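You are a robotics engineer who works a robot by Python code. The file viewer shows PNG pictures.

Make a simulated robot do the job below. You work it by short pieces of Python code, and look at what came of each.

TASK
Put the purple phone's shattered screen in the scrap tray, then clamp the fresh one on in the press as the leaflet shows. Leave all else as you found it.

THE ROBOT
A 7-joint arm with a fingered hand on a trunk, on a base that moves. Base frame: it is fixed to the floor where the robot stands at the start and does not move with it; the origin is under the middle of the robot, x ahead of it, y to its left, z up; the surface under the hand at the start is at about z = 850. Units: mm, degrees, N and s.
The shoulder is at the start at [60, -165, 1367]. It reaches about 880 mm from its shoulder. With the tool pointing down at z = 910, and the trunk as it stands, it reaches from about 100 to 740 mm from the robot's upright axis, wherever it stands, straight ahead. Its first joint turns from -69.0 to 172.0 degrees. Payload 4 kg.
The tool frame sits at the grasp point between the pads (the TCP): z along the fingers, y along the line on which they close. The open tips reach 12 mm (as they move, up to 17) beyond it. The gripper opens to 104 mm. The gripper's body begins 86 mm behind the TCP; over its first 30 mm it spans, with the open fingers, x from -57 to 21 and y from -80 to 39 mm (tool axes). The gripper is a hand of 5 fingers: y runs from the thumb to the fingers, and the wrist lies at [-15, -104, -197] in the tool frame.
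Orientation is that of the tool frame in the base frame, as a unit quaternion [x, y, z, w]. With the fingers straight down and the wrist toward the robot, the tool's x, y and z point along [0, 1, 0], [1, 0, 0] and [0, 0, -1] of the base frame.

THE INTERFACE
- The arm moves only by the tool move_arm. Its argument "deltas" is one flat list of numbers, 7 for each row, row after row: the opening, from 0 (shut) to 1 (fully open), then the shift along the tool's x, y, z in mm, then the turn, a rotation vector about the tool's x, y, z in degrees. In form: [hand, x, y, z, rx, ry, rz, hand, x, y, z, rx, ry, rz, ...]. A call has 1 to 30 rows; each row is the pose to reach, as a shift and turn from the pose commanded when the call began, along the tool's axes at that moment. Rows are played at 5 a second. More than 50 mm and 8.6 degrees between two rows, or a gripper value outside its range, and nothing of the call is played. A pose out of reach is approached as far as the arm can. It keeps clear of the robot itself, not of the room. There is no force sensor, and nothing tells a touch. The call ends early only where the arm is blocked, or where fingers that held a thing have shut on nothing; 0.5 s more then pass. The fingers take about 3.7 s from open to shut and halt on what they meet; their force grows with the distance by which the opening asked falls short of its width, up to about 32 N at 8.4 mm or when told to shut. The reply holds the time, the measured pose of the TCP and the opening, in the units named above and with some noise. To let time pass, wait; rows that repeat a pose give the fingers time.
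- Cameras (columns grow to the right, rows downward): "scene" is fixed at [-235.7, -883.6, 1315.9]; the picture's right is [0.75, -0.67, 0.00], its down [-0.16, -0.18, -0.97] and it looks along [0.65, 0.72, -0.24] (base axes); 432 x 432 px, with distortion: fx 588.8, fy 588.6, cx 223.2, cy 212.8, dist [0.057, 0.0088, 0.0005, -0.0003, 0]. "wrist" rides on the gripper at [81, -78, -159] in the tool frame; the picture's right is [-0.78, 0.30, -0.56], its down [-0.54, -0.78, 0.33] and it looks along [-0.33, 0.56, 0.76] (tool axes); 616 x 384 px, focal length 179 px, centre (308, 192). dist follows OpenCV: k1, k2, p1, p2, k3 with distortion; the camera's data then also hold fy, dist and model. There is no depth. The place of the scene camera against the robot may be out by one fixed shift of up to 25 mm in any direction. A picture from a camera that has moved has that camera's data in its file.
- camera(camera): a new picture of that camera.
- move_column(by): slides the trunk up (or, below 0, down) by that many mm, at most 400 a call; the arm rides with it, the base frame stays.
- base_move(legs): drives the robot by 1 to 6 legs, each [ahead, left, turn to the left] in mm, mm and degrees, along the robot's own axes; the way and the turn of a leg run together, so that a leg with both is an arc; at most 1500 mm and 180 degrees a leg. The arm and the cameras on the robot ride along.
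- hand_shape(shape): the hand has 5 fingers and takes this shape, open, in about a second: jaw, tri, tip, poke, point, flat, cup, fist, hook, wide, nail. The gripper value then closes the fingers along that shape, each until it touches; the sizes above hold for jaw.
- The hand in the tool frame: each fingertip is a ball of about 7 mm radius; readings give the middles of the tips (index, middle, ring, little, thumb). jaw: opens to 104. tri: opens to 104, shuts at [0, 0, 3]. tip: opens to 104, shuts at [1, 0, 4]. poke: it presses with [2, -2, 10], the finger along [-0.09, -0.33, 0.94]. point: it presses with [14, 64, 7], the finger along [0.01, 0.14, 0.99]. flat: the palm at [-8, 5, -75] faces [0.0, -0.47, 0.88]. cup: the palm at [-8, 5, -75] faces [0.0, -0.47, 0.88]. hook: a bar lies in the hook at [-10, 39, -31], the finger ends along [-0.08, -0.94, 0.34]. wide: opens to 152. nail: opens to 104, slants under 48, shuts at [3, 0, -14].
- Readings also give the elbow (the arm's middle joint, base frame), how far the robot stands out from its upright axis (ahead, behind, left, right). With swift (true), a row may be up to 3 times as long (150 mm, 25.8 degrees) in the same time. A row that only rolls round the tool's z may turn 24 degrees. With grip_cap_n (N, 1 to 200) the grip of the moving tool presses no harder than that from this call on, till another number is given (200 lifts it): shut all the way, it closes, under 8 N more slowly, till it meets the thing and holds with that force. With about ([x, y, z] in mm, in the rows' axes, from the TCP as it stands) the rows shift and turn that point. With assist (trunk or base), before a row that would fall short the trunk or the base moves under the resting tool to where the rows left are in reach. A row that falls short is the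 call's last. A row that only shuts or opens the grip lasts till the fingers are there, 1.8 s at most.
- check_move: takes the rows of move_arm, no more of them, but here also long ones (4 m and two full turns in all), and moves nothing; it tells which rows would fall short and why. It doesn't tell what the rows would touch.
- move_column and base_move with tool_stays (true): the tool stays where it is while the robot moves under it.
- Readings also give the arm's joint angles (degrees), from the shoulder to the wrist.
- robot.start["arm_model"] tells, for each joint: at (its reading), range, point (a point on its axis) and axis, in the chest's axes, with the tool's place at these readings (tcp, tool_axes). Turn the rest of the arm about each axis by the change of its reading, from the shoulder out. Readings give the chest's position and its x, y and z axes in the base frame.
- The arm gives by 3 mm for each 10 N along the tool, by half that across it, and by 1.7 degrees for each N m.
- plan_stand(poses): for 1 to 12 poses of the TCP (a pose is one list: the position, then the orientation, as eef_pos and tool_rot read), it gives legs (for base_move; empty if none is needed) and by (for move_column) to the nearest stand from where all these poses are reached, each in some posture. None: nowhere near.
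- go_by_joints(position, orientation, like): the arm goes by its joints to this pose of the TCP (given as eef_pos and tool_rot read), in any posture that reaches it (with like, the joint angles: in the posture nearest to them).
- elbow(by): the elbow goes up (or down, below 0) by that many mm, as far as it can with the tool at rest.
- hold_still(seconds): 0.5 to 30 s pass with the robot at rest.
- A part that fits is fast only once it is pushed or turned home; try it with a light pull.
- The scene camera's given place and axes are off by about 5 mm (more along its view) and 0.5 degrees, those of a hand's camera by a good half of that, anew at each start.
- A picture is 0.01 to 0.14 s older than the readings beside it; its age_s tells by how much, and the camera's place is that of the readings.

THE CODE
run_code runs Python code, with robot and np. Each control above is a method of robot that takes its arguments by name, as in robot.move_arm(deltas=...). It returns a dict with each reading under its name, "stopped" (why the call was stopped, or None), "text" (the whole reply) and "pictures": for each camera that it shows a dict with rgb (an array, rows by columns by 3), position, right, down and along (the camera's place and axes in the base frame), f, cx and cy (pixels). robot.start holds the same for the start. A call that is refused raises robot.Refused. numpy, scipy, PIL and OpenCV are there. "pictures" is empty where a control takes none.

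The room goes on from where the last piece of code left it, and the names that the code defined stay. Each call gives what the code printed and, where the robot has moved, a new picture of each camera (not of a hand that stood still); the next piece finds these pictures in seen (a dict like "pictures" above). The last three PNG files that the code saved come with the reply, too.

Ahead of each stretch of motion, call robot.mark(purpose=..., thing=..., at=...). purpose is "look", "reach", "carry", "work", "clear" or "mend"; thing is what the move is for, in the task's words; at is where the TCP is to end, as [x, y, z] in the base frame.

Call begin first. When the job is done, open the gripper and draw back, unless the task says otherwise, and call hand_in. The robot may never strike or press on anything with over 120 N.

Request:
begin()

```text
The code runs in /workdir/runs/start0.
time: 0.0
eef_pos: [513.5, -385.3, 1063.4]
tool_rot: [0.708, 0.707, 0.0, 0.0]
grip_width: 103.5
shape: jaw
fingertips: [[6.8, 58.3, 3.3], [-11.6, 59.0, 3.8], [-28.2, 58.5, 0.3], [-42.9, 56.9, -19.3], [0.2, -59.3, 2.1]]
joint angles: [28.6, 80.0, -39.8, 105.9, 60.6, -48.6, 30.1]
elbow: [110.0, -498.7, 1312.6]
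trunk travel left (down, up): [-862.0, 48.0]
robot x, y, heading: [-1.4, 1.0, -0.3]
stands out: [590.0, 240.0, 240.0, 571.0]
chest position: [2.0, -5.6, 1366.2]
chest axes: [[1.0, 0.0, -0.0016], [0.0, 1.0, 0.0039], [0.0016, -0.0039, 1.0]]
at 0 s; pictures: scene, wrist
```

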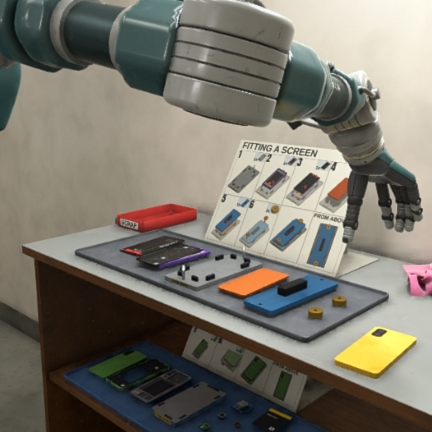

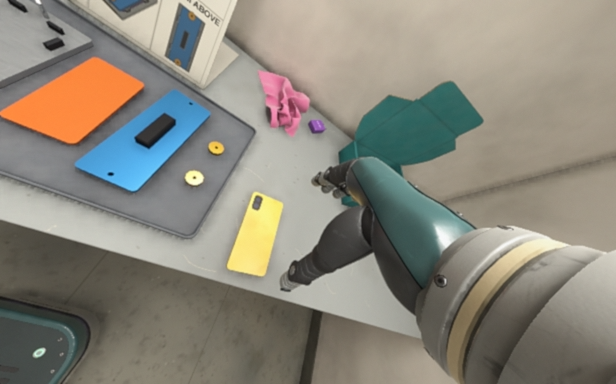

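```python
import numpy as np, cv2
from PIL import Image
print(robot.start.keys())
for k,v in robot.start.items():
    if k not in('pictures','text'): print(k,v)
for k,v in robot.start['pictures'].items():
    print(k,{a:b for a,b in v.items() if a!='rgb'})
def crop(p,box,s,name):
    im=Image.fromarray(p['rgb'] if isinstance(p,dict) else p).crop(box)
    im=im.resize((int(im.width*s),int(im.height*s)),Image.LANCZOS); im.save(name)
sc=robot.start['pictures']['scene']
crop(sc,(200,130,360,285),6,'a.png')
crop(sc,(70,190,280,320),5,'b.png')
crop(sc,(200,230,432,390),4.5,'c.png')
```

```text
dict_keys(['stopped', 'text', 'time', 'eef_pos', 'tool_rot', 'grip_width', 'shape', 'fingertips', 'joint angles', 'elbow', 'trunk travel left (down, up)', 'robot x, y, heading', 'stands out', 'chest position', 'chest axes', 'pictures', 'arm_model'])
stopped None
time 0.0
eef_pos [513.5, -385.3, 1063.4]
tool_rot [0.708, 0.707, 0.0, 0.0]
grip_width 103.5
shape jaw
fingertips [[6.8, 58.3, 3.3], [-11.6, 59.0, 3.8], [-28.2, 58.5, 0.3], [-42.9, 56.9, -19.3], [0.2, -59.3, 2.1]]
joint angles [28.6, 80.0, -39.8, 105.9, 60.6, -48.6, 30.1]
elbow [110.0, -498.7, 1312.6]
trunk travel left (down, up) [-862.0, 48.0]
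robot x, y, heading [-1.4, 1.0, -0.3]
stands out [590.0, 240.0, 240.0, 571.0]
chest position [2.0, -5.6, 1366.2]
chest axes [[1.0, 0.0, -0.0016], [0.0, 1.0, 0.0039], [0.0016, -0.0039, 1.0]]
arm_model {'at': [28.56, 80.03, -39.85, 105.88, 60.57, -48.58, 30.13], 'range': [[-66.0, 170.0], [-23.0, 147.0], [-147.0, 147.0], [2.0, 144.0], [-164.0, 164.0], [-115.0, 115.0], [-172.0, 172.0]], 'point': [[57.8, -89.7, 0.4], [57.8, -159.7, 0.6], [66.3, -260.2, -14.5], [105.5, -492.5, -53.4], [206.3, -472.4, -71.5], [405.7, -390.7, -101.6], [438.9, -391.0, -145.5]], 'axis': [[0.0, -1.0, 0.0039], [-0.8776, -0.0019, -0.4795], [0.083, -0.9855, -0.148], [0.1997, -0.1291, 0.9713], [0.9164, 0.3757, -0.1385], [0.4004, -0.8627, 0.3089], [0.6036, -0.0053, -0.7972]], 'slides': [False, False, False, False, False, False, False], 'tcp': [510.6, -377.0, -298.7], 'tool_axes': [[-0.0002, 1.0, -0.0068], [1.0, 0.0003, 0.0023], [0.0023, -0.0068, -1.0]]}
scene {'position': array([-235.7, -883.6, 1315.9]), 'right': array([ 0.7463, -0.6657,  0.    ]), 'down': array([-0.1592, -0.1784, -0.971 ]), 'along': array([ 0.6464,  0.7246, -0.2391]), 'f': 588.8, 'cx': 223.2, 'cy': 212.8, 'fy': 588.6, 'dist': array([ 0.057 ,  0.0088,  0.0005, -0.0003,  0.    ]), 'model': 'radial', 'age_s': 0.088}
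wrist {'position': array([ 436.7, -305.5, 1223. ]), 'right': array([ 0.2974, -0.7761,  0.5561]), 'down': array([-0.7763, -0.5356, -0.3323]), 'along': array([ 0.5558, -0.3329, -0.7618]), 'f': 178.9, 'cx': 308.0, 'cy': 192.0, 'age_s': 0.072}
at 0 s; pictures: a.png, b.png, c.png
```

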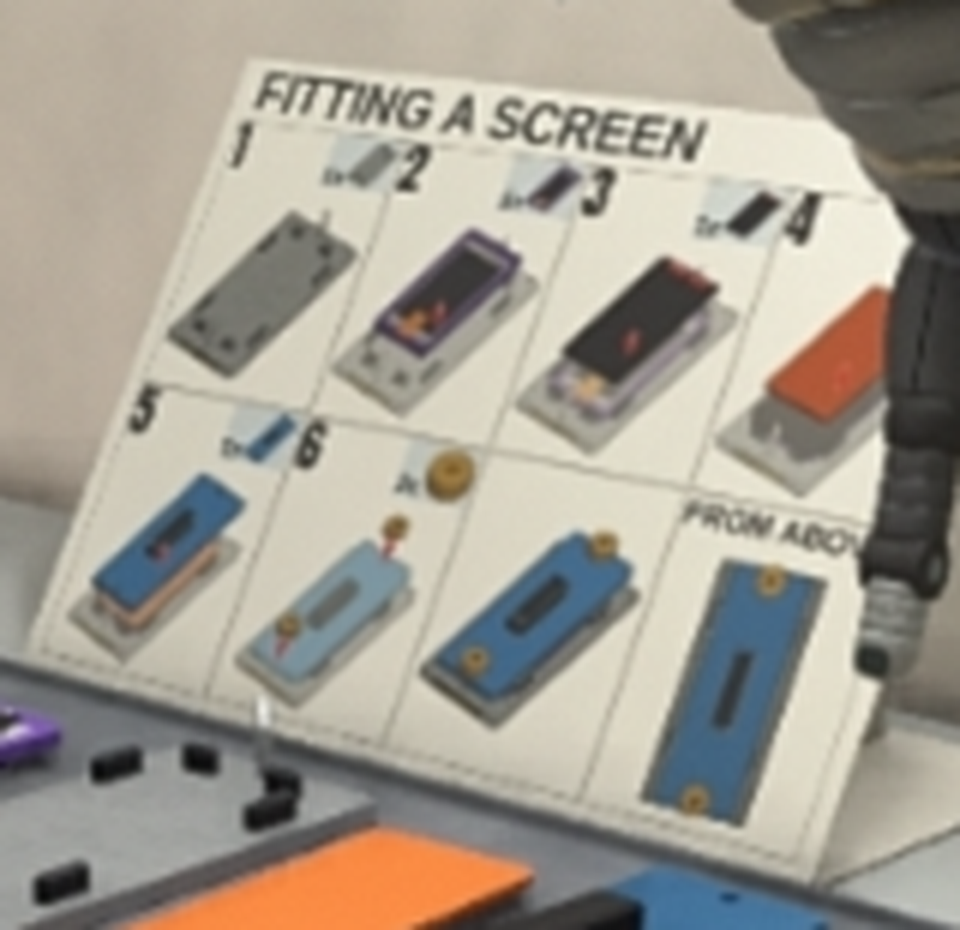

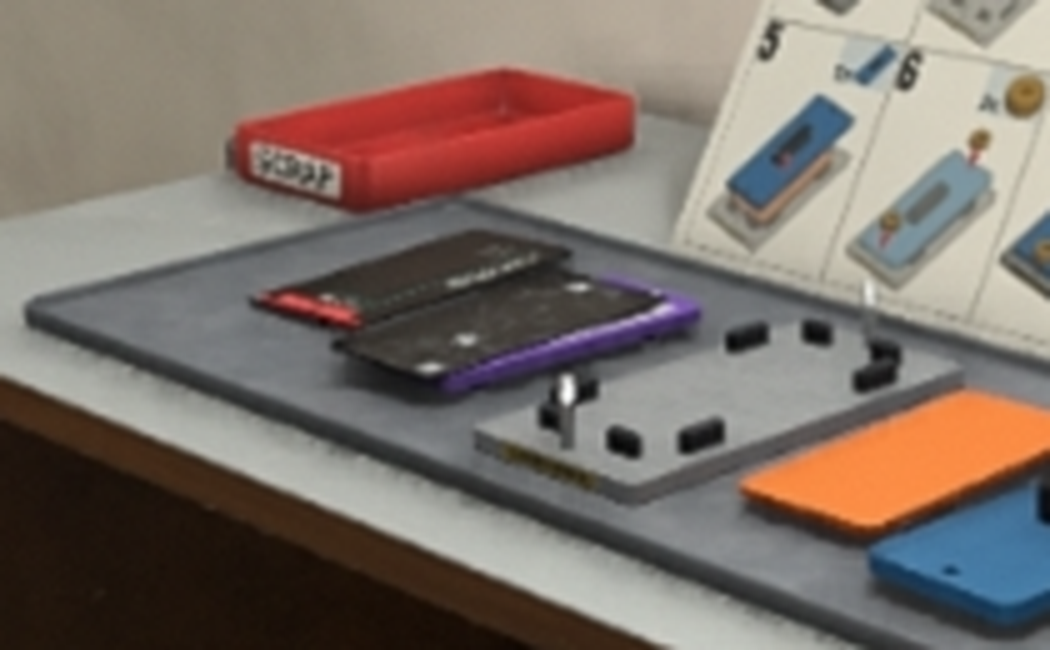

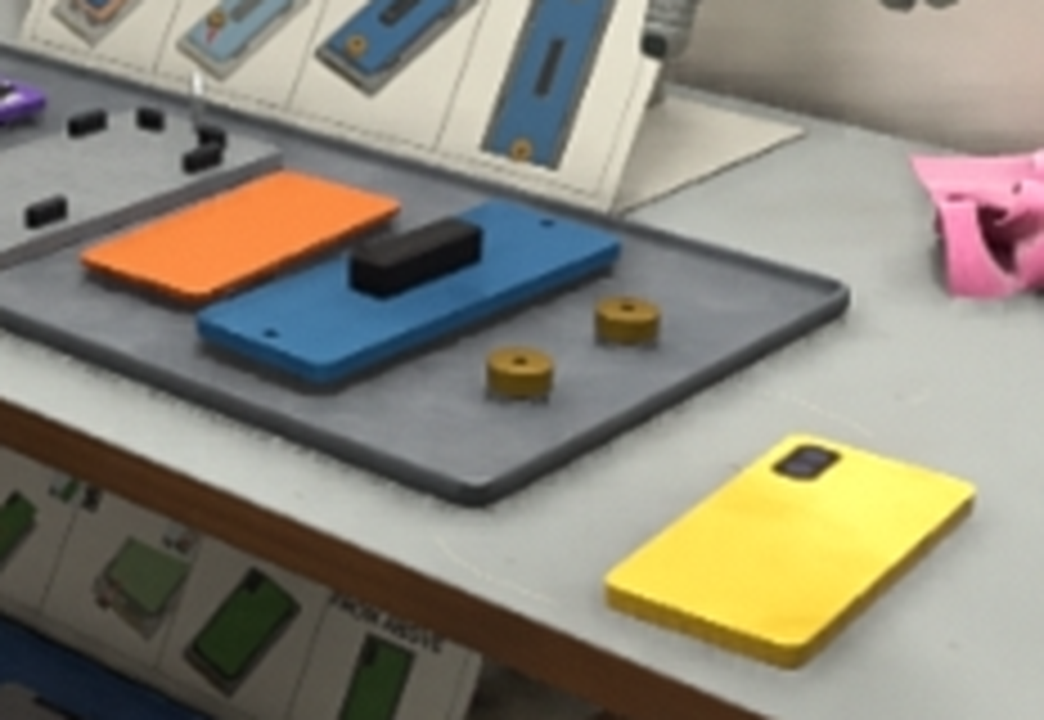

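```python
from scipy.spatial.transform import Rotation as Rot
def avg(cam,n=8):
    ps=[robot.camera(camera=cam)['pictures'][cam] for _ in range(n)]
    p=dict(ps[-1]); p['rgb']=np.clip(np.mean([q['rgb'].astype(float) for q in ps],0)+.5,0,255).astype(np.uint8)
    for k in('position','right','down','along'): p[k]=np.mean([q[k] for q in ps],0)
    return p
def proj(p,P):
    P=np.asarray(P,float); d=P-p['position']
    x=d@p['right']; y=d@p['down']; z=d@p['along']
    x=x/z;y=y/z
    if 'dist' in p:
        k1,k2,p1,p2,k3=p['dist']; r2=x*x+y*y; f=1+k1*r2+k2*r2*r2+k3*r2**3
        x,y=x*f+2*p1*x*y+p2*(r2+2*x*x), y*f+p1*(r2+2*y*y)+2*p2*x*y
    uv=np.stack([p['cx']+p['f']*x,p['cy']+p.get('fy',p['f'])*y],-1)
    uv[z<=0]=-1e4
    return uv
def ray(p,uv):
    u,v=uv; x=(u-p['cx'])/p['f']; y=(v-p['cy'])/p.get('fy',p['f'])
    if 'dist' in p:
        x,y=cv2.undistortPoints(np.array([[[x,y]]],float),np.eye(3),np.array(p['dist']))[0,0]
    d=x*p['right']+y*p['down']+p['along']; return d/np.linalg.norm(d)
def hit(p,uv,z):
    d=ray(p,uv); return p['position']+d*(z-p['position'][2])/d[2]
def ortho(p,z,xr,yr,s,name=None,grid=50):
    # picture: up = +x, left = +y
    xs=xr[1]-(np.arange(int((xr[1]-xr[0])*s)))/s; ys=yr[1]-(np.arange(int((yr[1]-yr[0])*s)))/s
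    X,Y=np.meshgrid(xs,ys,indexing='ij'); uv=proj(p,np.stack([X,Y,np.full_like(X,z)],-1)).astype(np.float32)
    im=cv2.remap(p['rgb'],uv[...,0],uv[...,1],cv2.INTER_CUBIC)
    if grid:
        o=im.copy()
        for x in range(int(np.ceil(xr[0]/grid))*grid,int(xr[1])+1,grid):
            r=int(round((xr[1]-x)*s)); cv2.line(o,(0,r),(im.shape[1],r),(0,255,255),1); cv2.putText(im,str(x),(2,r-2),0,.4,(255,255,0),1);cv2.putText(o,str(x),(2,r-2),0,.4,(255,255,0),1)
        for y in range(int(np.ceil(yr[0]/grid))*grid,int(yr[1])+1,grid):
            c=int(round((yr[1]-y)*s)); cv2.line(o,(c,0),(c,im.shape[0]),(0,255,255),1); cv2.putText(im,str(y),(c+2,12),0,.4,(255,255,0),1);cv2.putText(o,str(y),(c+2,12),0,.4,(255,255,0),1)
        im=cv2.addWeighted(im,.75,o,.25,0)
    if name: Image.fromarray(im).save(name)
    return im
S0=avg('scene',16); W0=avg('wrist',16)
print(robot.camera(camera='scene')['text'])
ortho(S0,855,(250,800),(-450,550),1.3,'a.png')
ortho(W0,855,(250,800),(-450,550),1.3,'b.png')
crop(W0,(0,0,330,290),3.5,'c.png')
```

```text
taken
at 0 s; pictures: a.png, b.png, c.png
```

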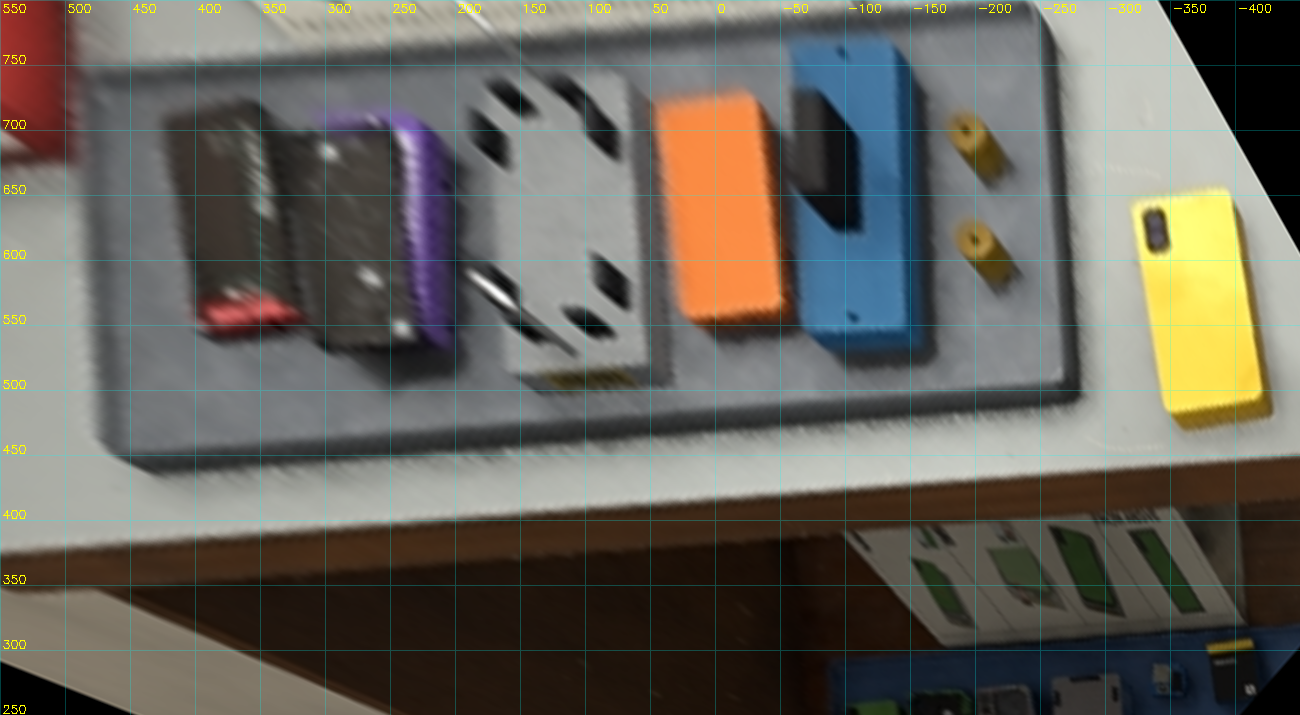

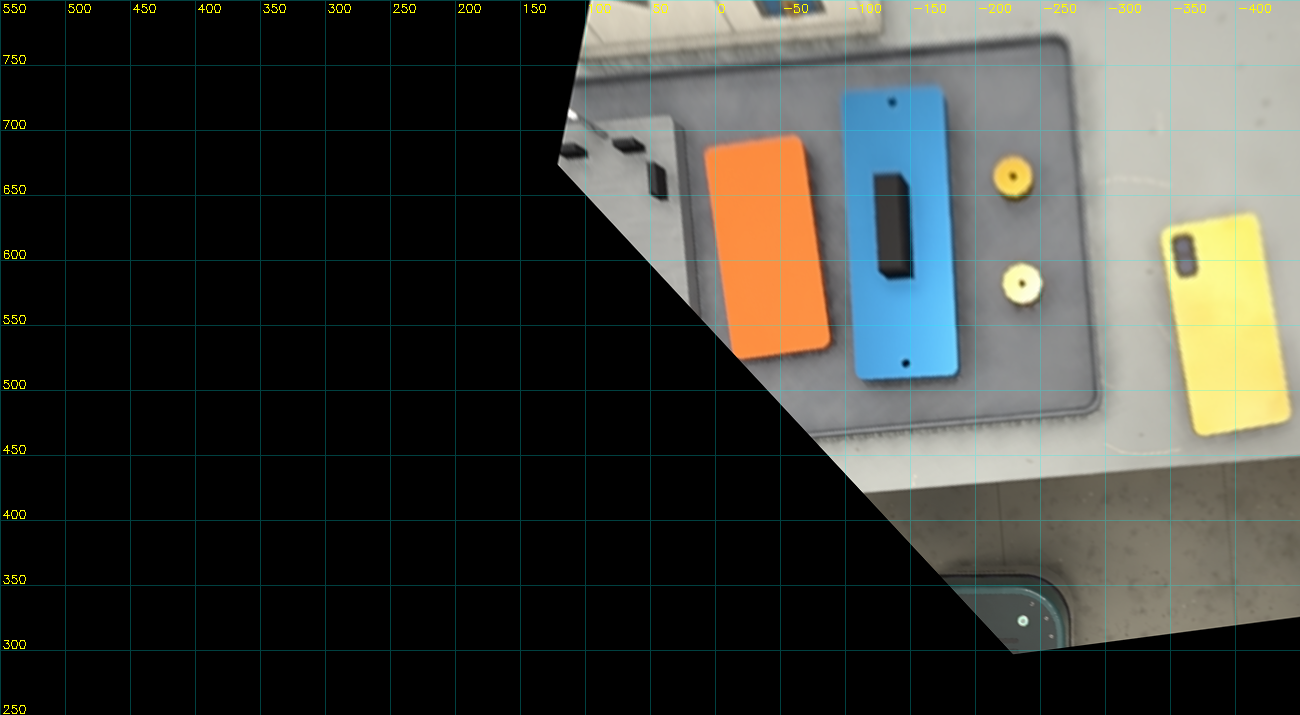

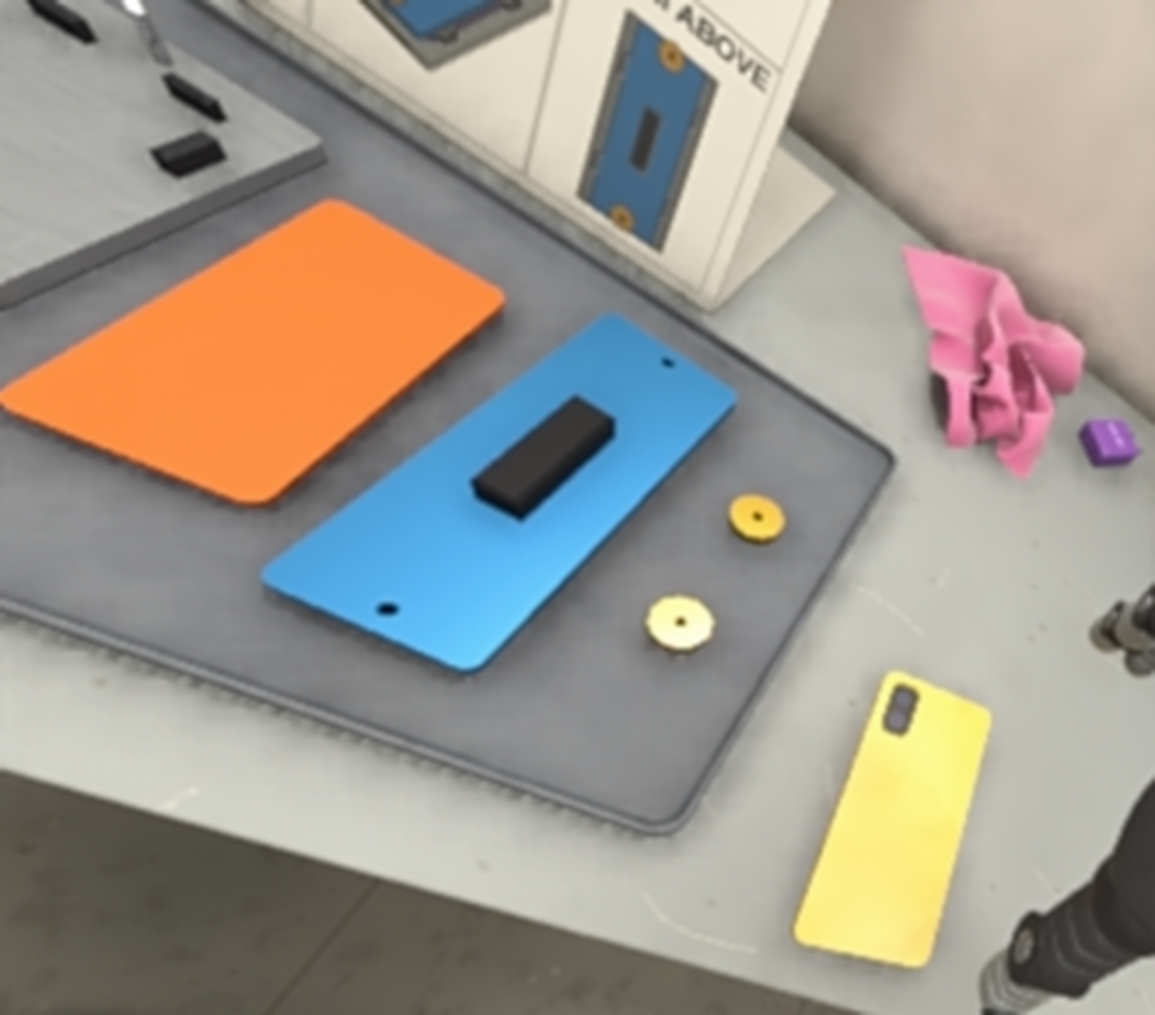

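```python
crop(S0,(200,130,360,285),6,'a.png')
crop(S0,(110,225,220,280),10,'b.png')
crop(S0,(155,240,355,330),6,'c.png')
```

```text
at 0 s; pictures: a.png, b.png, c.png
```

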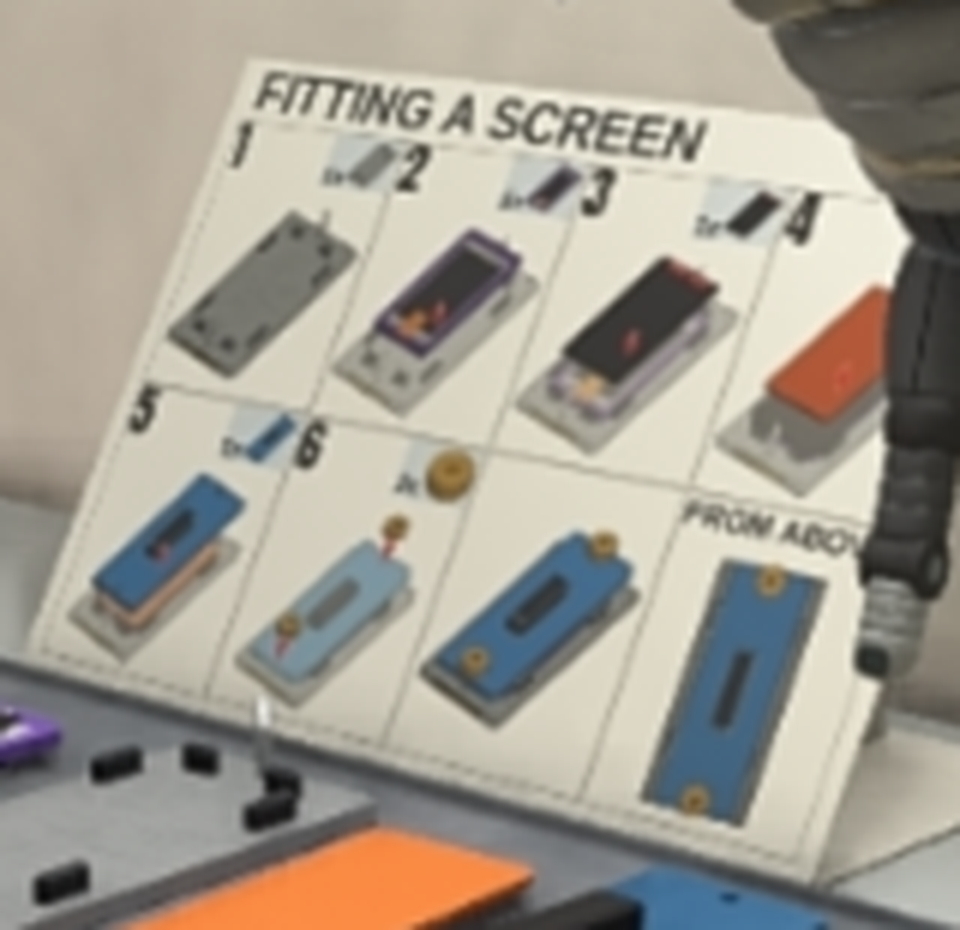

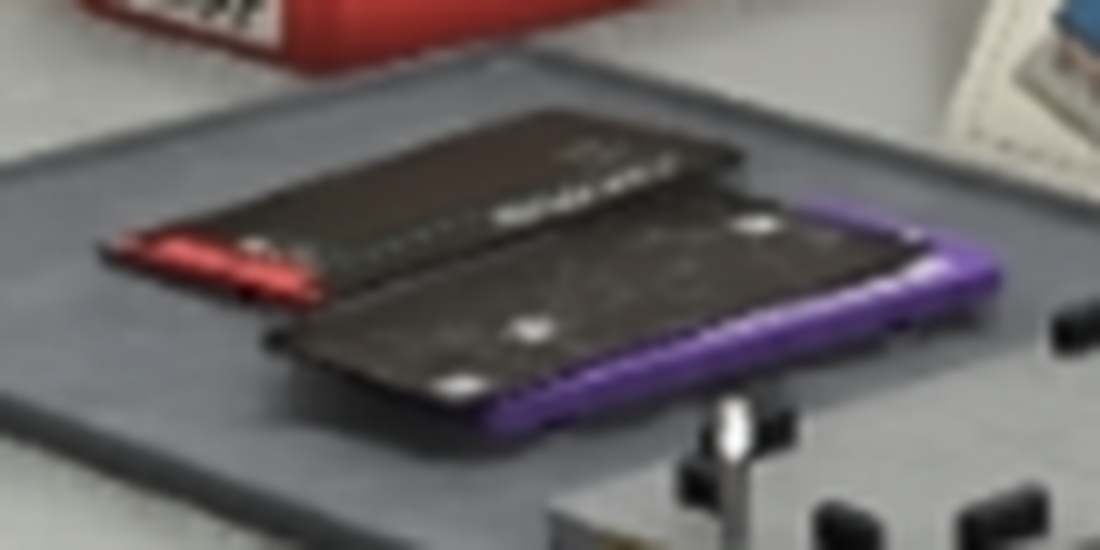

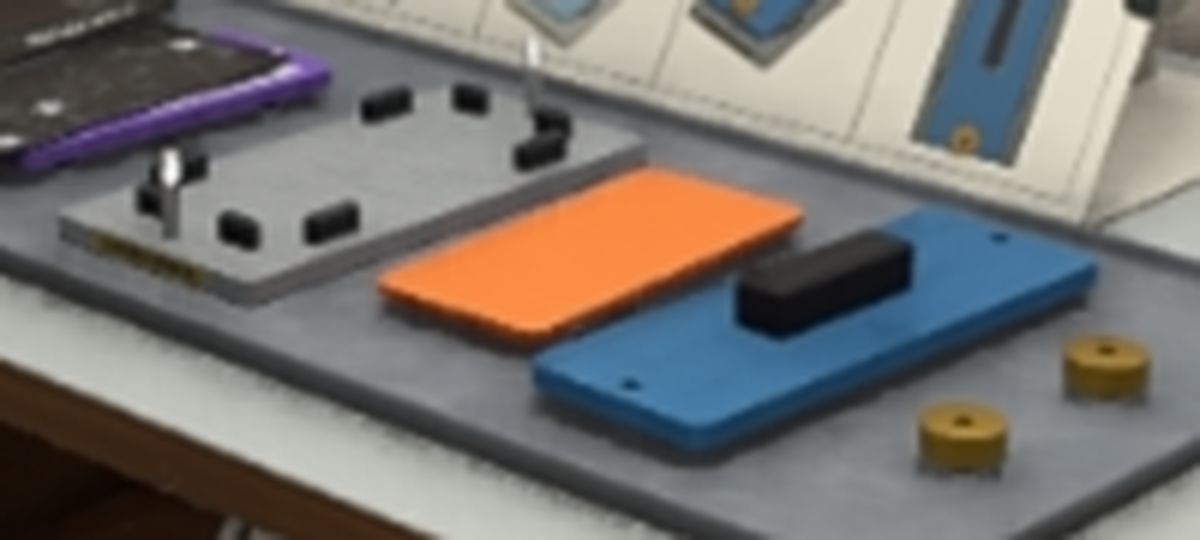

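```python
from scipy.optimize import least_squares
AM=robot.start['arm_model']; q0=np.array(AM['at']); PT=np.array(AM['point']); AX=np.array(AM['axis']); AX/=np.linalg.norm(AX,axis=1)[:,None]
RNG=np.array(AM['range'])
def fk(q):
    R=np.eye(3); t=np.zeros(3); pts=[]
    for i in range(7):
        pts.append(R@PT[i]+t)
        Ri=Rot.from_rotvec(AX[i]*np.radians(q[i]-q0[i])).as_matrix()
        t=t+R@(PT[i]-Ri@PT[i]); R=R@Ri
    return R@np.array(AM['tcp'])+t, R@np.array(AM['tool_axes']).T, np.array(pts)
def Rdown(yaw,tx=0,ty=0):
    # yaw: direction of tool y in base (deg from +x); then lean about the tool's x and y
    a=np.radians(yaw); y=np.array([np.cos(a),np.sin(a),0]); z=np.array([0,0,-1.]); x=np.cross(y,z)
    return np.stack([x,y,z],1)@Rot.from_rotvec(np.radians([tx,ty,0])).as_matrix()
def ik(P,R,chest,head=0,qi=None):
    qi=q0 if qi is None else np.array(qi); Rh=Rot.from_euler('z',head,degrees=True).as_matrix()
    Pc=Rh.T@(np.array(P)-chest); Rc=Rh.T@R
    def f(q):
        p,r,_=fk(q); return np.r_[p-Pc,5*np.degrees(Rot.from_matrix(r@Rc.T).as_rotvec()),0.01*(q-qi)]
    s=least_squares(f,np.clip(qi,RNG[:,0]+1,RNG[:,1]-1),bounds=(RNG[:,0],RNG[:,1]))
    return s.x,np.linalg.norm(s.fun[:6]),Rh@fk(s.x)[2][3]+chest
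np.set_printoptions(precision=1,suppress=True,linewidth=160)
def tri(obs):
    A=np.zeros((3,3));b=np.zeros(3)
    for p,uv in obs:
        d=ray(p,uv);M=np.eye(3)-np.outer(d,d);A+=M;b+=M@p['position']
    X=np.linalg.solve(A,b); return X,[np.round(proj(p,X[None])[0]-uv,1) for p,uv in obs]
cs=lambda u,v:(155+u/6-.5,240+v/6-.5); cw=lambda u,v:(u/3.5-.5,v/3.5-.5)
for n,a,b in [('hole near',(631,385),(387,608)),('hole far',(999,238),(668,362)),('nut near',(963,421),(680,621)),('nut far',(1106,351),(757,516)),('press corner',(645,141),(323,141)),('handle',(777,297),(518,503))]:
    print(n,*tri([(S0,cs(*a)),(W0,cw(*b))]))
for uv in [(117.5,216),(171,204),(196.5,209),(143,221.5)]: print('tray',hit(S0,uv,880))
for ch in [(80,350,1266),(80,350,1366),(80,450,1266)]:
    print(ch)
    for n,P,yaw in [('old',(590,235,875),94),('tray',(710,490,880),94),('fresh',(600,335,870),94),('fresh',(600,335,870),-86),('press',(600,80,880),94),('press',(600,80,880),0),('press',(600,80,880),-86),('nut',(660,-230,865),0),('nut',(660,-230,865),90)]:
        print(n,yaw,*ik(P,Rdown(yaw),np.array(ch),4))
```

```text
hole near [ 512.9 -153.9  881. ] [array([2.1, 0.5]), array([-4.2, -0.1])]
hole far [ 698.3 -148.   884.2] [array([ 0.9, -0.1]), array([-1., -0.])]
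nut near [ 570.6 -238.5  880.8] [array([ 1.3, -0.1]), array([-1.6,  0.1])]
nut far [ 647.1 -233.1  881.8] [array([ 0.8, -0.2]), array([-0.8,  0.1])]
press corner [691.1  15.5 878.8] [array([1.7, 0.4]), array([-3.7, -1.5])]
handle [ 573.4 -160.5  897.4] [array([2.2, 0.2]), array([-3.6, -0.2])]
tray [677.4 620.  880. ]
tray [895.2 642.4 880. ]
tray [913.  531.6 880. ]
tray [697.4 514.  880. ]
(80, 350, 1266)
old 94 [ 38.5  44.9 -45.6  87.   90.  -74.1 -66.7] 0.004573976878175856 [ 331.9  -23.5 1080. ]
tray 94 [ 61.2  -1.3 -48.8  34.   75.9 -71.2 -71. ] 0.015658297698522842 [ 450.7  238.3 1115.2]
fresh 94 [ 44.   34.  -53.   84.6  83.6 -70.5 -57.4] 0.004503255964495237 [ 371.5   32.1 1066.9]
fresh -86 [  64.4   14.8  -87.9   79.8   51.1 -115.   154.1] 0.00663601356259705 [ 454.5  147.7 1124. ]
press 94 [ 35.2  52.7 -34.7  73.   96.9 -84.6 -87.1] 0.005681415811439676 [ 304.6  -59.1 1101.6]
press 0 [ 21.2  67.9 -41.9 109.1  36.7 -52.2  48.9] 0.0018470540772613385 [ 235.2 -110.4 1142.4]
press -86 [  35.4   42.7  -45.6   96.6   21.6 -115.   118.5] 0.003751321434878618 [ 325.6  -14.5 1064.3]
nut 0 [ 34.5  59.4 -25.6  40.6  86.2 -47.8 -37.6] 0.009709740905329155 [ 285.8  -85.1 1129.3]
nut 90 [ 65.5  50.  -70.3   6.9 -65.8  89.4  45.5] 88.81084399816342 [ 380.4  -38.5 1177.4]
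(80, 350, 1366)
old 94 [ 33.4  38.3 -47.   73.6  87.4 -67.9 -78.4] 0.005959202885391348 [ 326.2    6.7 1144.9]
tray 94 [ 61.2 -10.8 -42.    7.   75.2 -60.7 -91.5] 14.633310585875767 [ 440.7  291.5 1220.3]
fresh 94 [ 38.2  28.1 -53.6  70.7  81.8 -63.9 -69.7] 0.006057317129189781 [ 358.4   62.1 1133.3]
fresh -86 [  38.5    4.8  -57.8   65.4    8.2 -112.4  132.9] 0.0043010789064525864 [ 369.7  197.6 1107.5]
press 94 [ 32.7  44.4 -36.2  58.2  92.9 -79.3 -99. ] 0.007801695024181165 [ 314.   -24.6 1165.2]
press 0 [ 14.5  57.7 -41.9  96.4  27.  -43.4  47.4] 0.0023934316168061757 [ 231.1  -81.1 1184.7]
press -86 [  29.2   36.8  -46.5   83.9   14.3 -102.4  119.6] 0.003424375478504059 [ 311.1   12.8 1128.9]
nut 0 [ 46.1  44.9 -19.7   7.   88.8 -42.3 -67.1] 9.243693391319884 [ 355.   -27.4 1211.4]
nut 90 [  59.3   47.1 -114.8    6.9  -17.3   77.8   39.8] 114.47944879747384 [ 371.   -27.7 1235.8]
(80, 450, 1266)
old 94 [ 34.2  51.5 -38.   80.9  95.5 -79.5 -79.4] 0.005084121114237833 [ 304.2   45.7 1094. ]
tray 94 [ 57.2  12.8 -48.9  47.5  80.5 -75.5 -71.8] 0.009861391716041437 [ 441.2  253.9 1096.8]
fresh 94 [ 39.3  43.3 -45.7  83.9  89.7 -74.6 -68.2] 0.004772871501280773 [ 338.    83.9 1077.6]
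fresh -86 [  59.2   29.7  -81.1   90.2   44.1 -115.   146.7] 0.006997592717223065 [ 422.5  161.5 1114. ]
press 94 [  38.1   54.   -30.9   56.3   96.5  -92.9 -102.2] 0.007810174169196784 [ 309.3   35.6 1114.8]
press 0 [ 19.5  78.2 -43.2  99.5  51.7 -36.8  37. ] 0.0010727083140066225 [ 213.3  -31.8 1194.6]
press -86 [  31.8   53.4  -41.2   93.4   25.8 -104.2  112.1] 0.0030839294083716924 [ 292.3   38.2 1094.8]
nut 0 [ 55.4  54.8 -35.5   7.   97.6 -49.4 -65.7] 37.2884006186225 [ 345.8   36.3 1164.7]
nut 90 [  63.3   54.4  -49.7    6.9   94.2  -87.  -139.1] 145.4082311160576 [ 360.8   41.  1184.9]
at 0 s; pictures: none, as the robot has not moved
```

```python
LOG=[]
def st(r):
    global cur
    cur=r; LOG.append({k:v for k,v in r.items() if k!='pictures'})
    print('t',r['time'],'pos',r['eef_pos'],'rot',r['tool_rot'],'w',r['grip_width'],'stopped',r['stopped']); print('  q',r['joint angles'],'base',r['robot x, y, heading'],'chest',r['chest position']); return r
robot.mark(purpose='reach',thing="purple phone's shattered screen",at=[614,75,1063])
r=st(robot.base_move(legs=[[92,420,4.5]]))
print(r['text'])
W1=avg('wrist',12); S1=avg('scene',12)
crop(W1,(0,0,616,384),2.2,'a.png')
ortho(W1,868,(400,850),(-300,600),1.5,'b.png')
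crop(S1,(200,130,380,285),6,'c.png')
```

```text
t 3.1 pos [621.2, 80.9, 1064.0] rot [0.676, 0.737, 0.0, -0.001] w 103.5 stopped None
  q [28.6, 80.1, -39.8, 105.9, 60.7, -48.6, 30.1] base [77.9, 419.6, 4.5] chest [78.2, 414.7, 1366.3]
time: 3.1
eef_pos: [621.2, 80.9, 1064.0]
tool_rot: [0.676, 0.737, 0.0, -0.001]
grip_width: 103.5
shape: jaw
fingertips: [[6.8, 58.3, 3.3], [-11.6, 59.0, 3.8], [-28.2, 58.5, 0.3], [-42.9, 56.9, -19.3], [0.2, -59.3, 2.1]]
joint angles: [28.6, 80.1, -39.8, 105.9, 60.7, -48.6, 30.1]
elbow: [226.9, -64.2, 1313.8]
trunk travel left (down, up): [-862.0, 48.0]
robot x, y, heading: [77.9, 419.6, 4.5]
stands out: [590.0, 240.0, 240.0, 571.0]
chest position: [78.2, 414.7, 1366.3]
chest axes: [[0.9964, 0.0842, -0.0017], [-0.0842, 0.9964, 0.0036], [0.002, -0.0035, 1.0]]
at 3 s; pictures: scene, wrist, a.png, b.png, c.png
```

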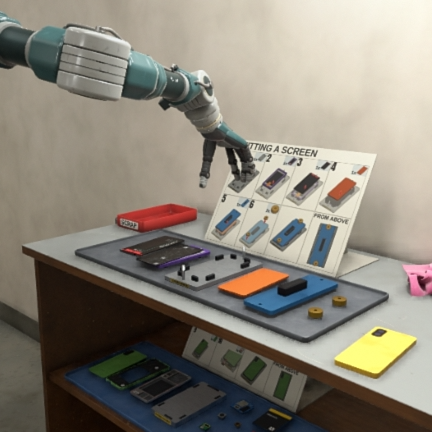

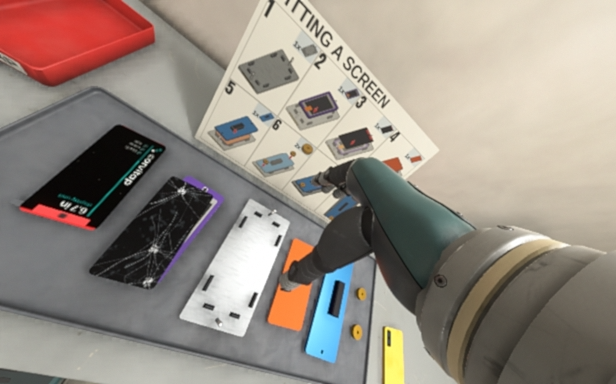

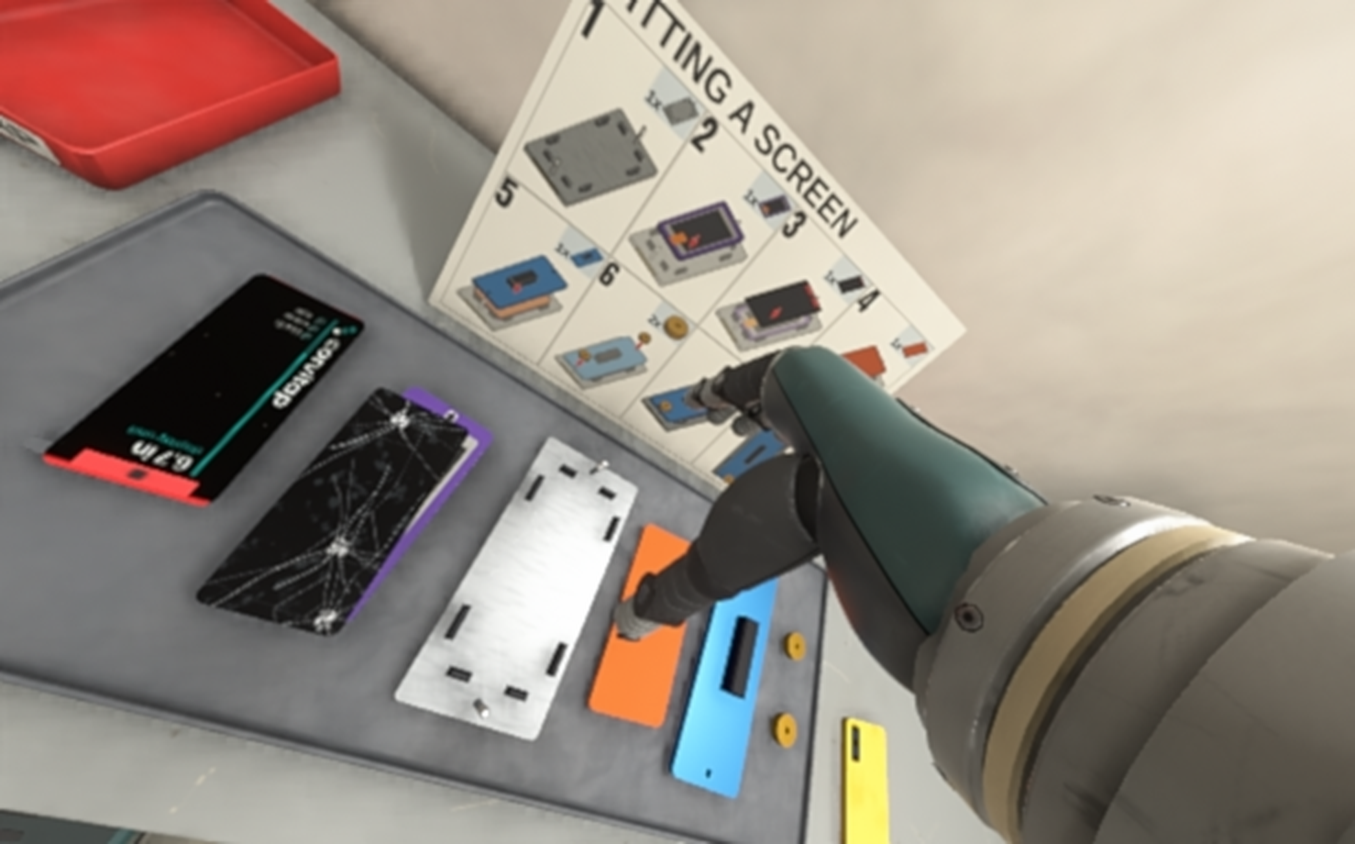

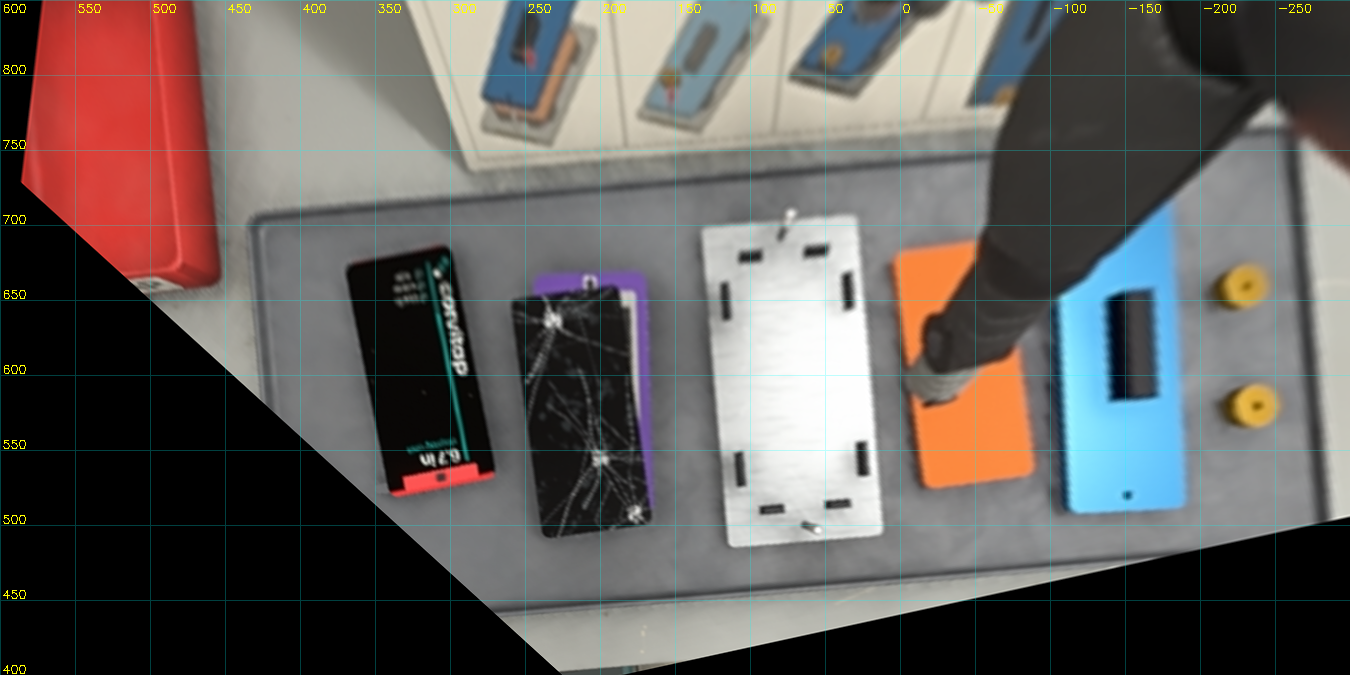

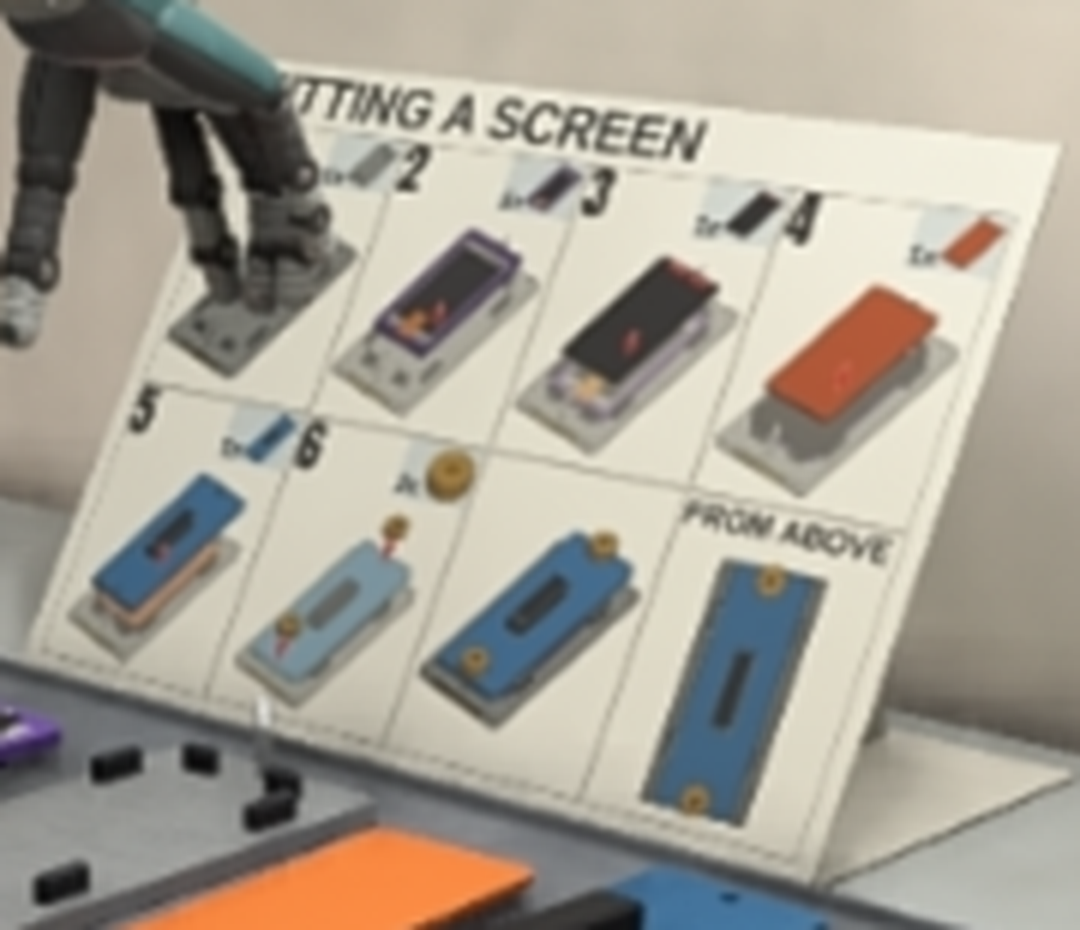

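```python
np.set_printoptions(precision=4)
for i in range(3):
    rr=robot.camera(camera='wrist'); p=rr['pictures']['wrist']; print(p['position'],p['right'],p['along'],p['age_s'],list(rr.keys()))
np.set_printoptions(precision=1)
crop(W1,(10,110,240,300),5,'a.png')
crop(W1,(170,185,410,384),5,'b.png')
crop(W1,(195,20,425,200),5,'c.png')
```

```text
[ 535.1  154.4 1224.1] [ 0.3621 -0.7497  0.5539] [ 0.5799 -0.2841 -0.7636] 0.077 ['stopped', 'text', 'taken', 'pictures']
[ 535.1  154.4 1224.1] [ 0.3621 -0.7497  0.5539] [ 0.5799 -0.2841 -0.7636] 0.077 ['stopped', 'text', 'taken', 'pictures']
[ 535.1  154.4 1224.1] [ 0.3621 -0.7497  0.5539] [ 0.5799 -0.2841 -0.7636] 0.077 ['stopped', 'text', 'taken', 'pictures']
at 3 s; pictures: a.png, b.png, c.png
```

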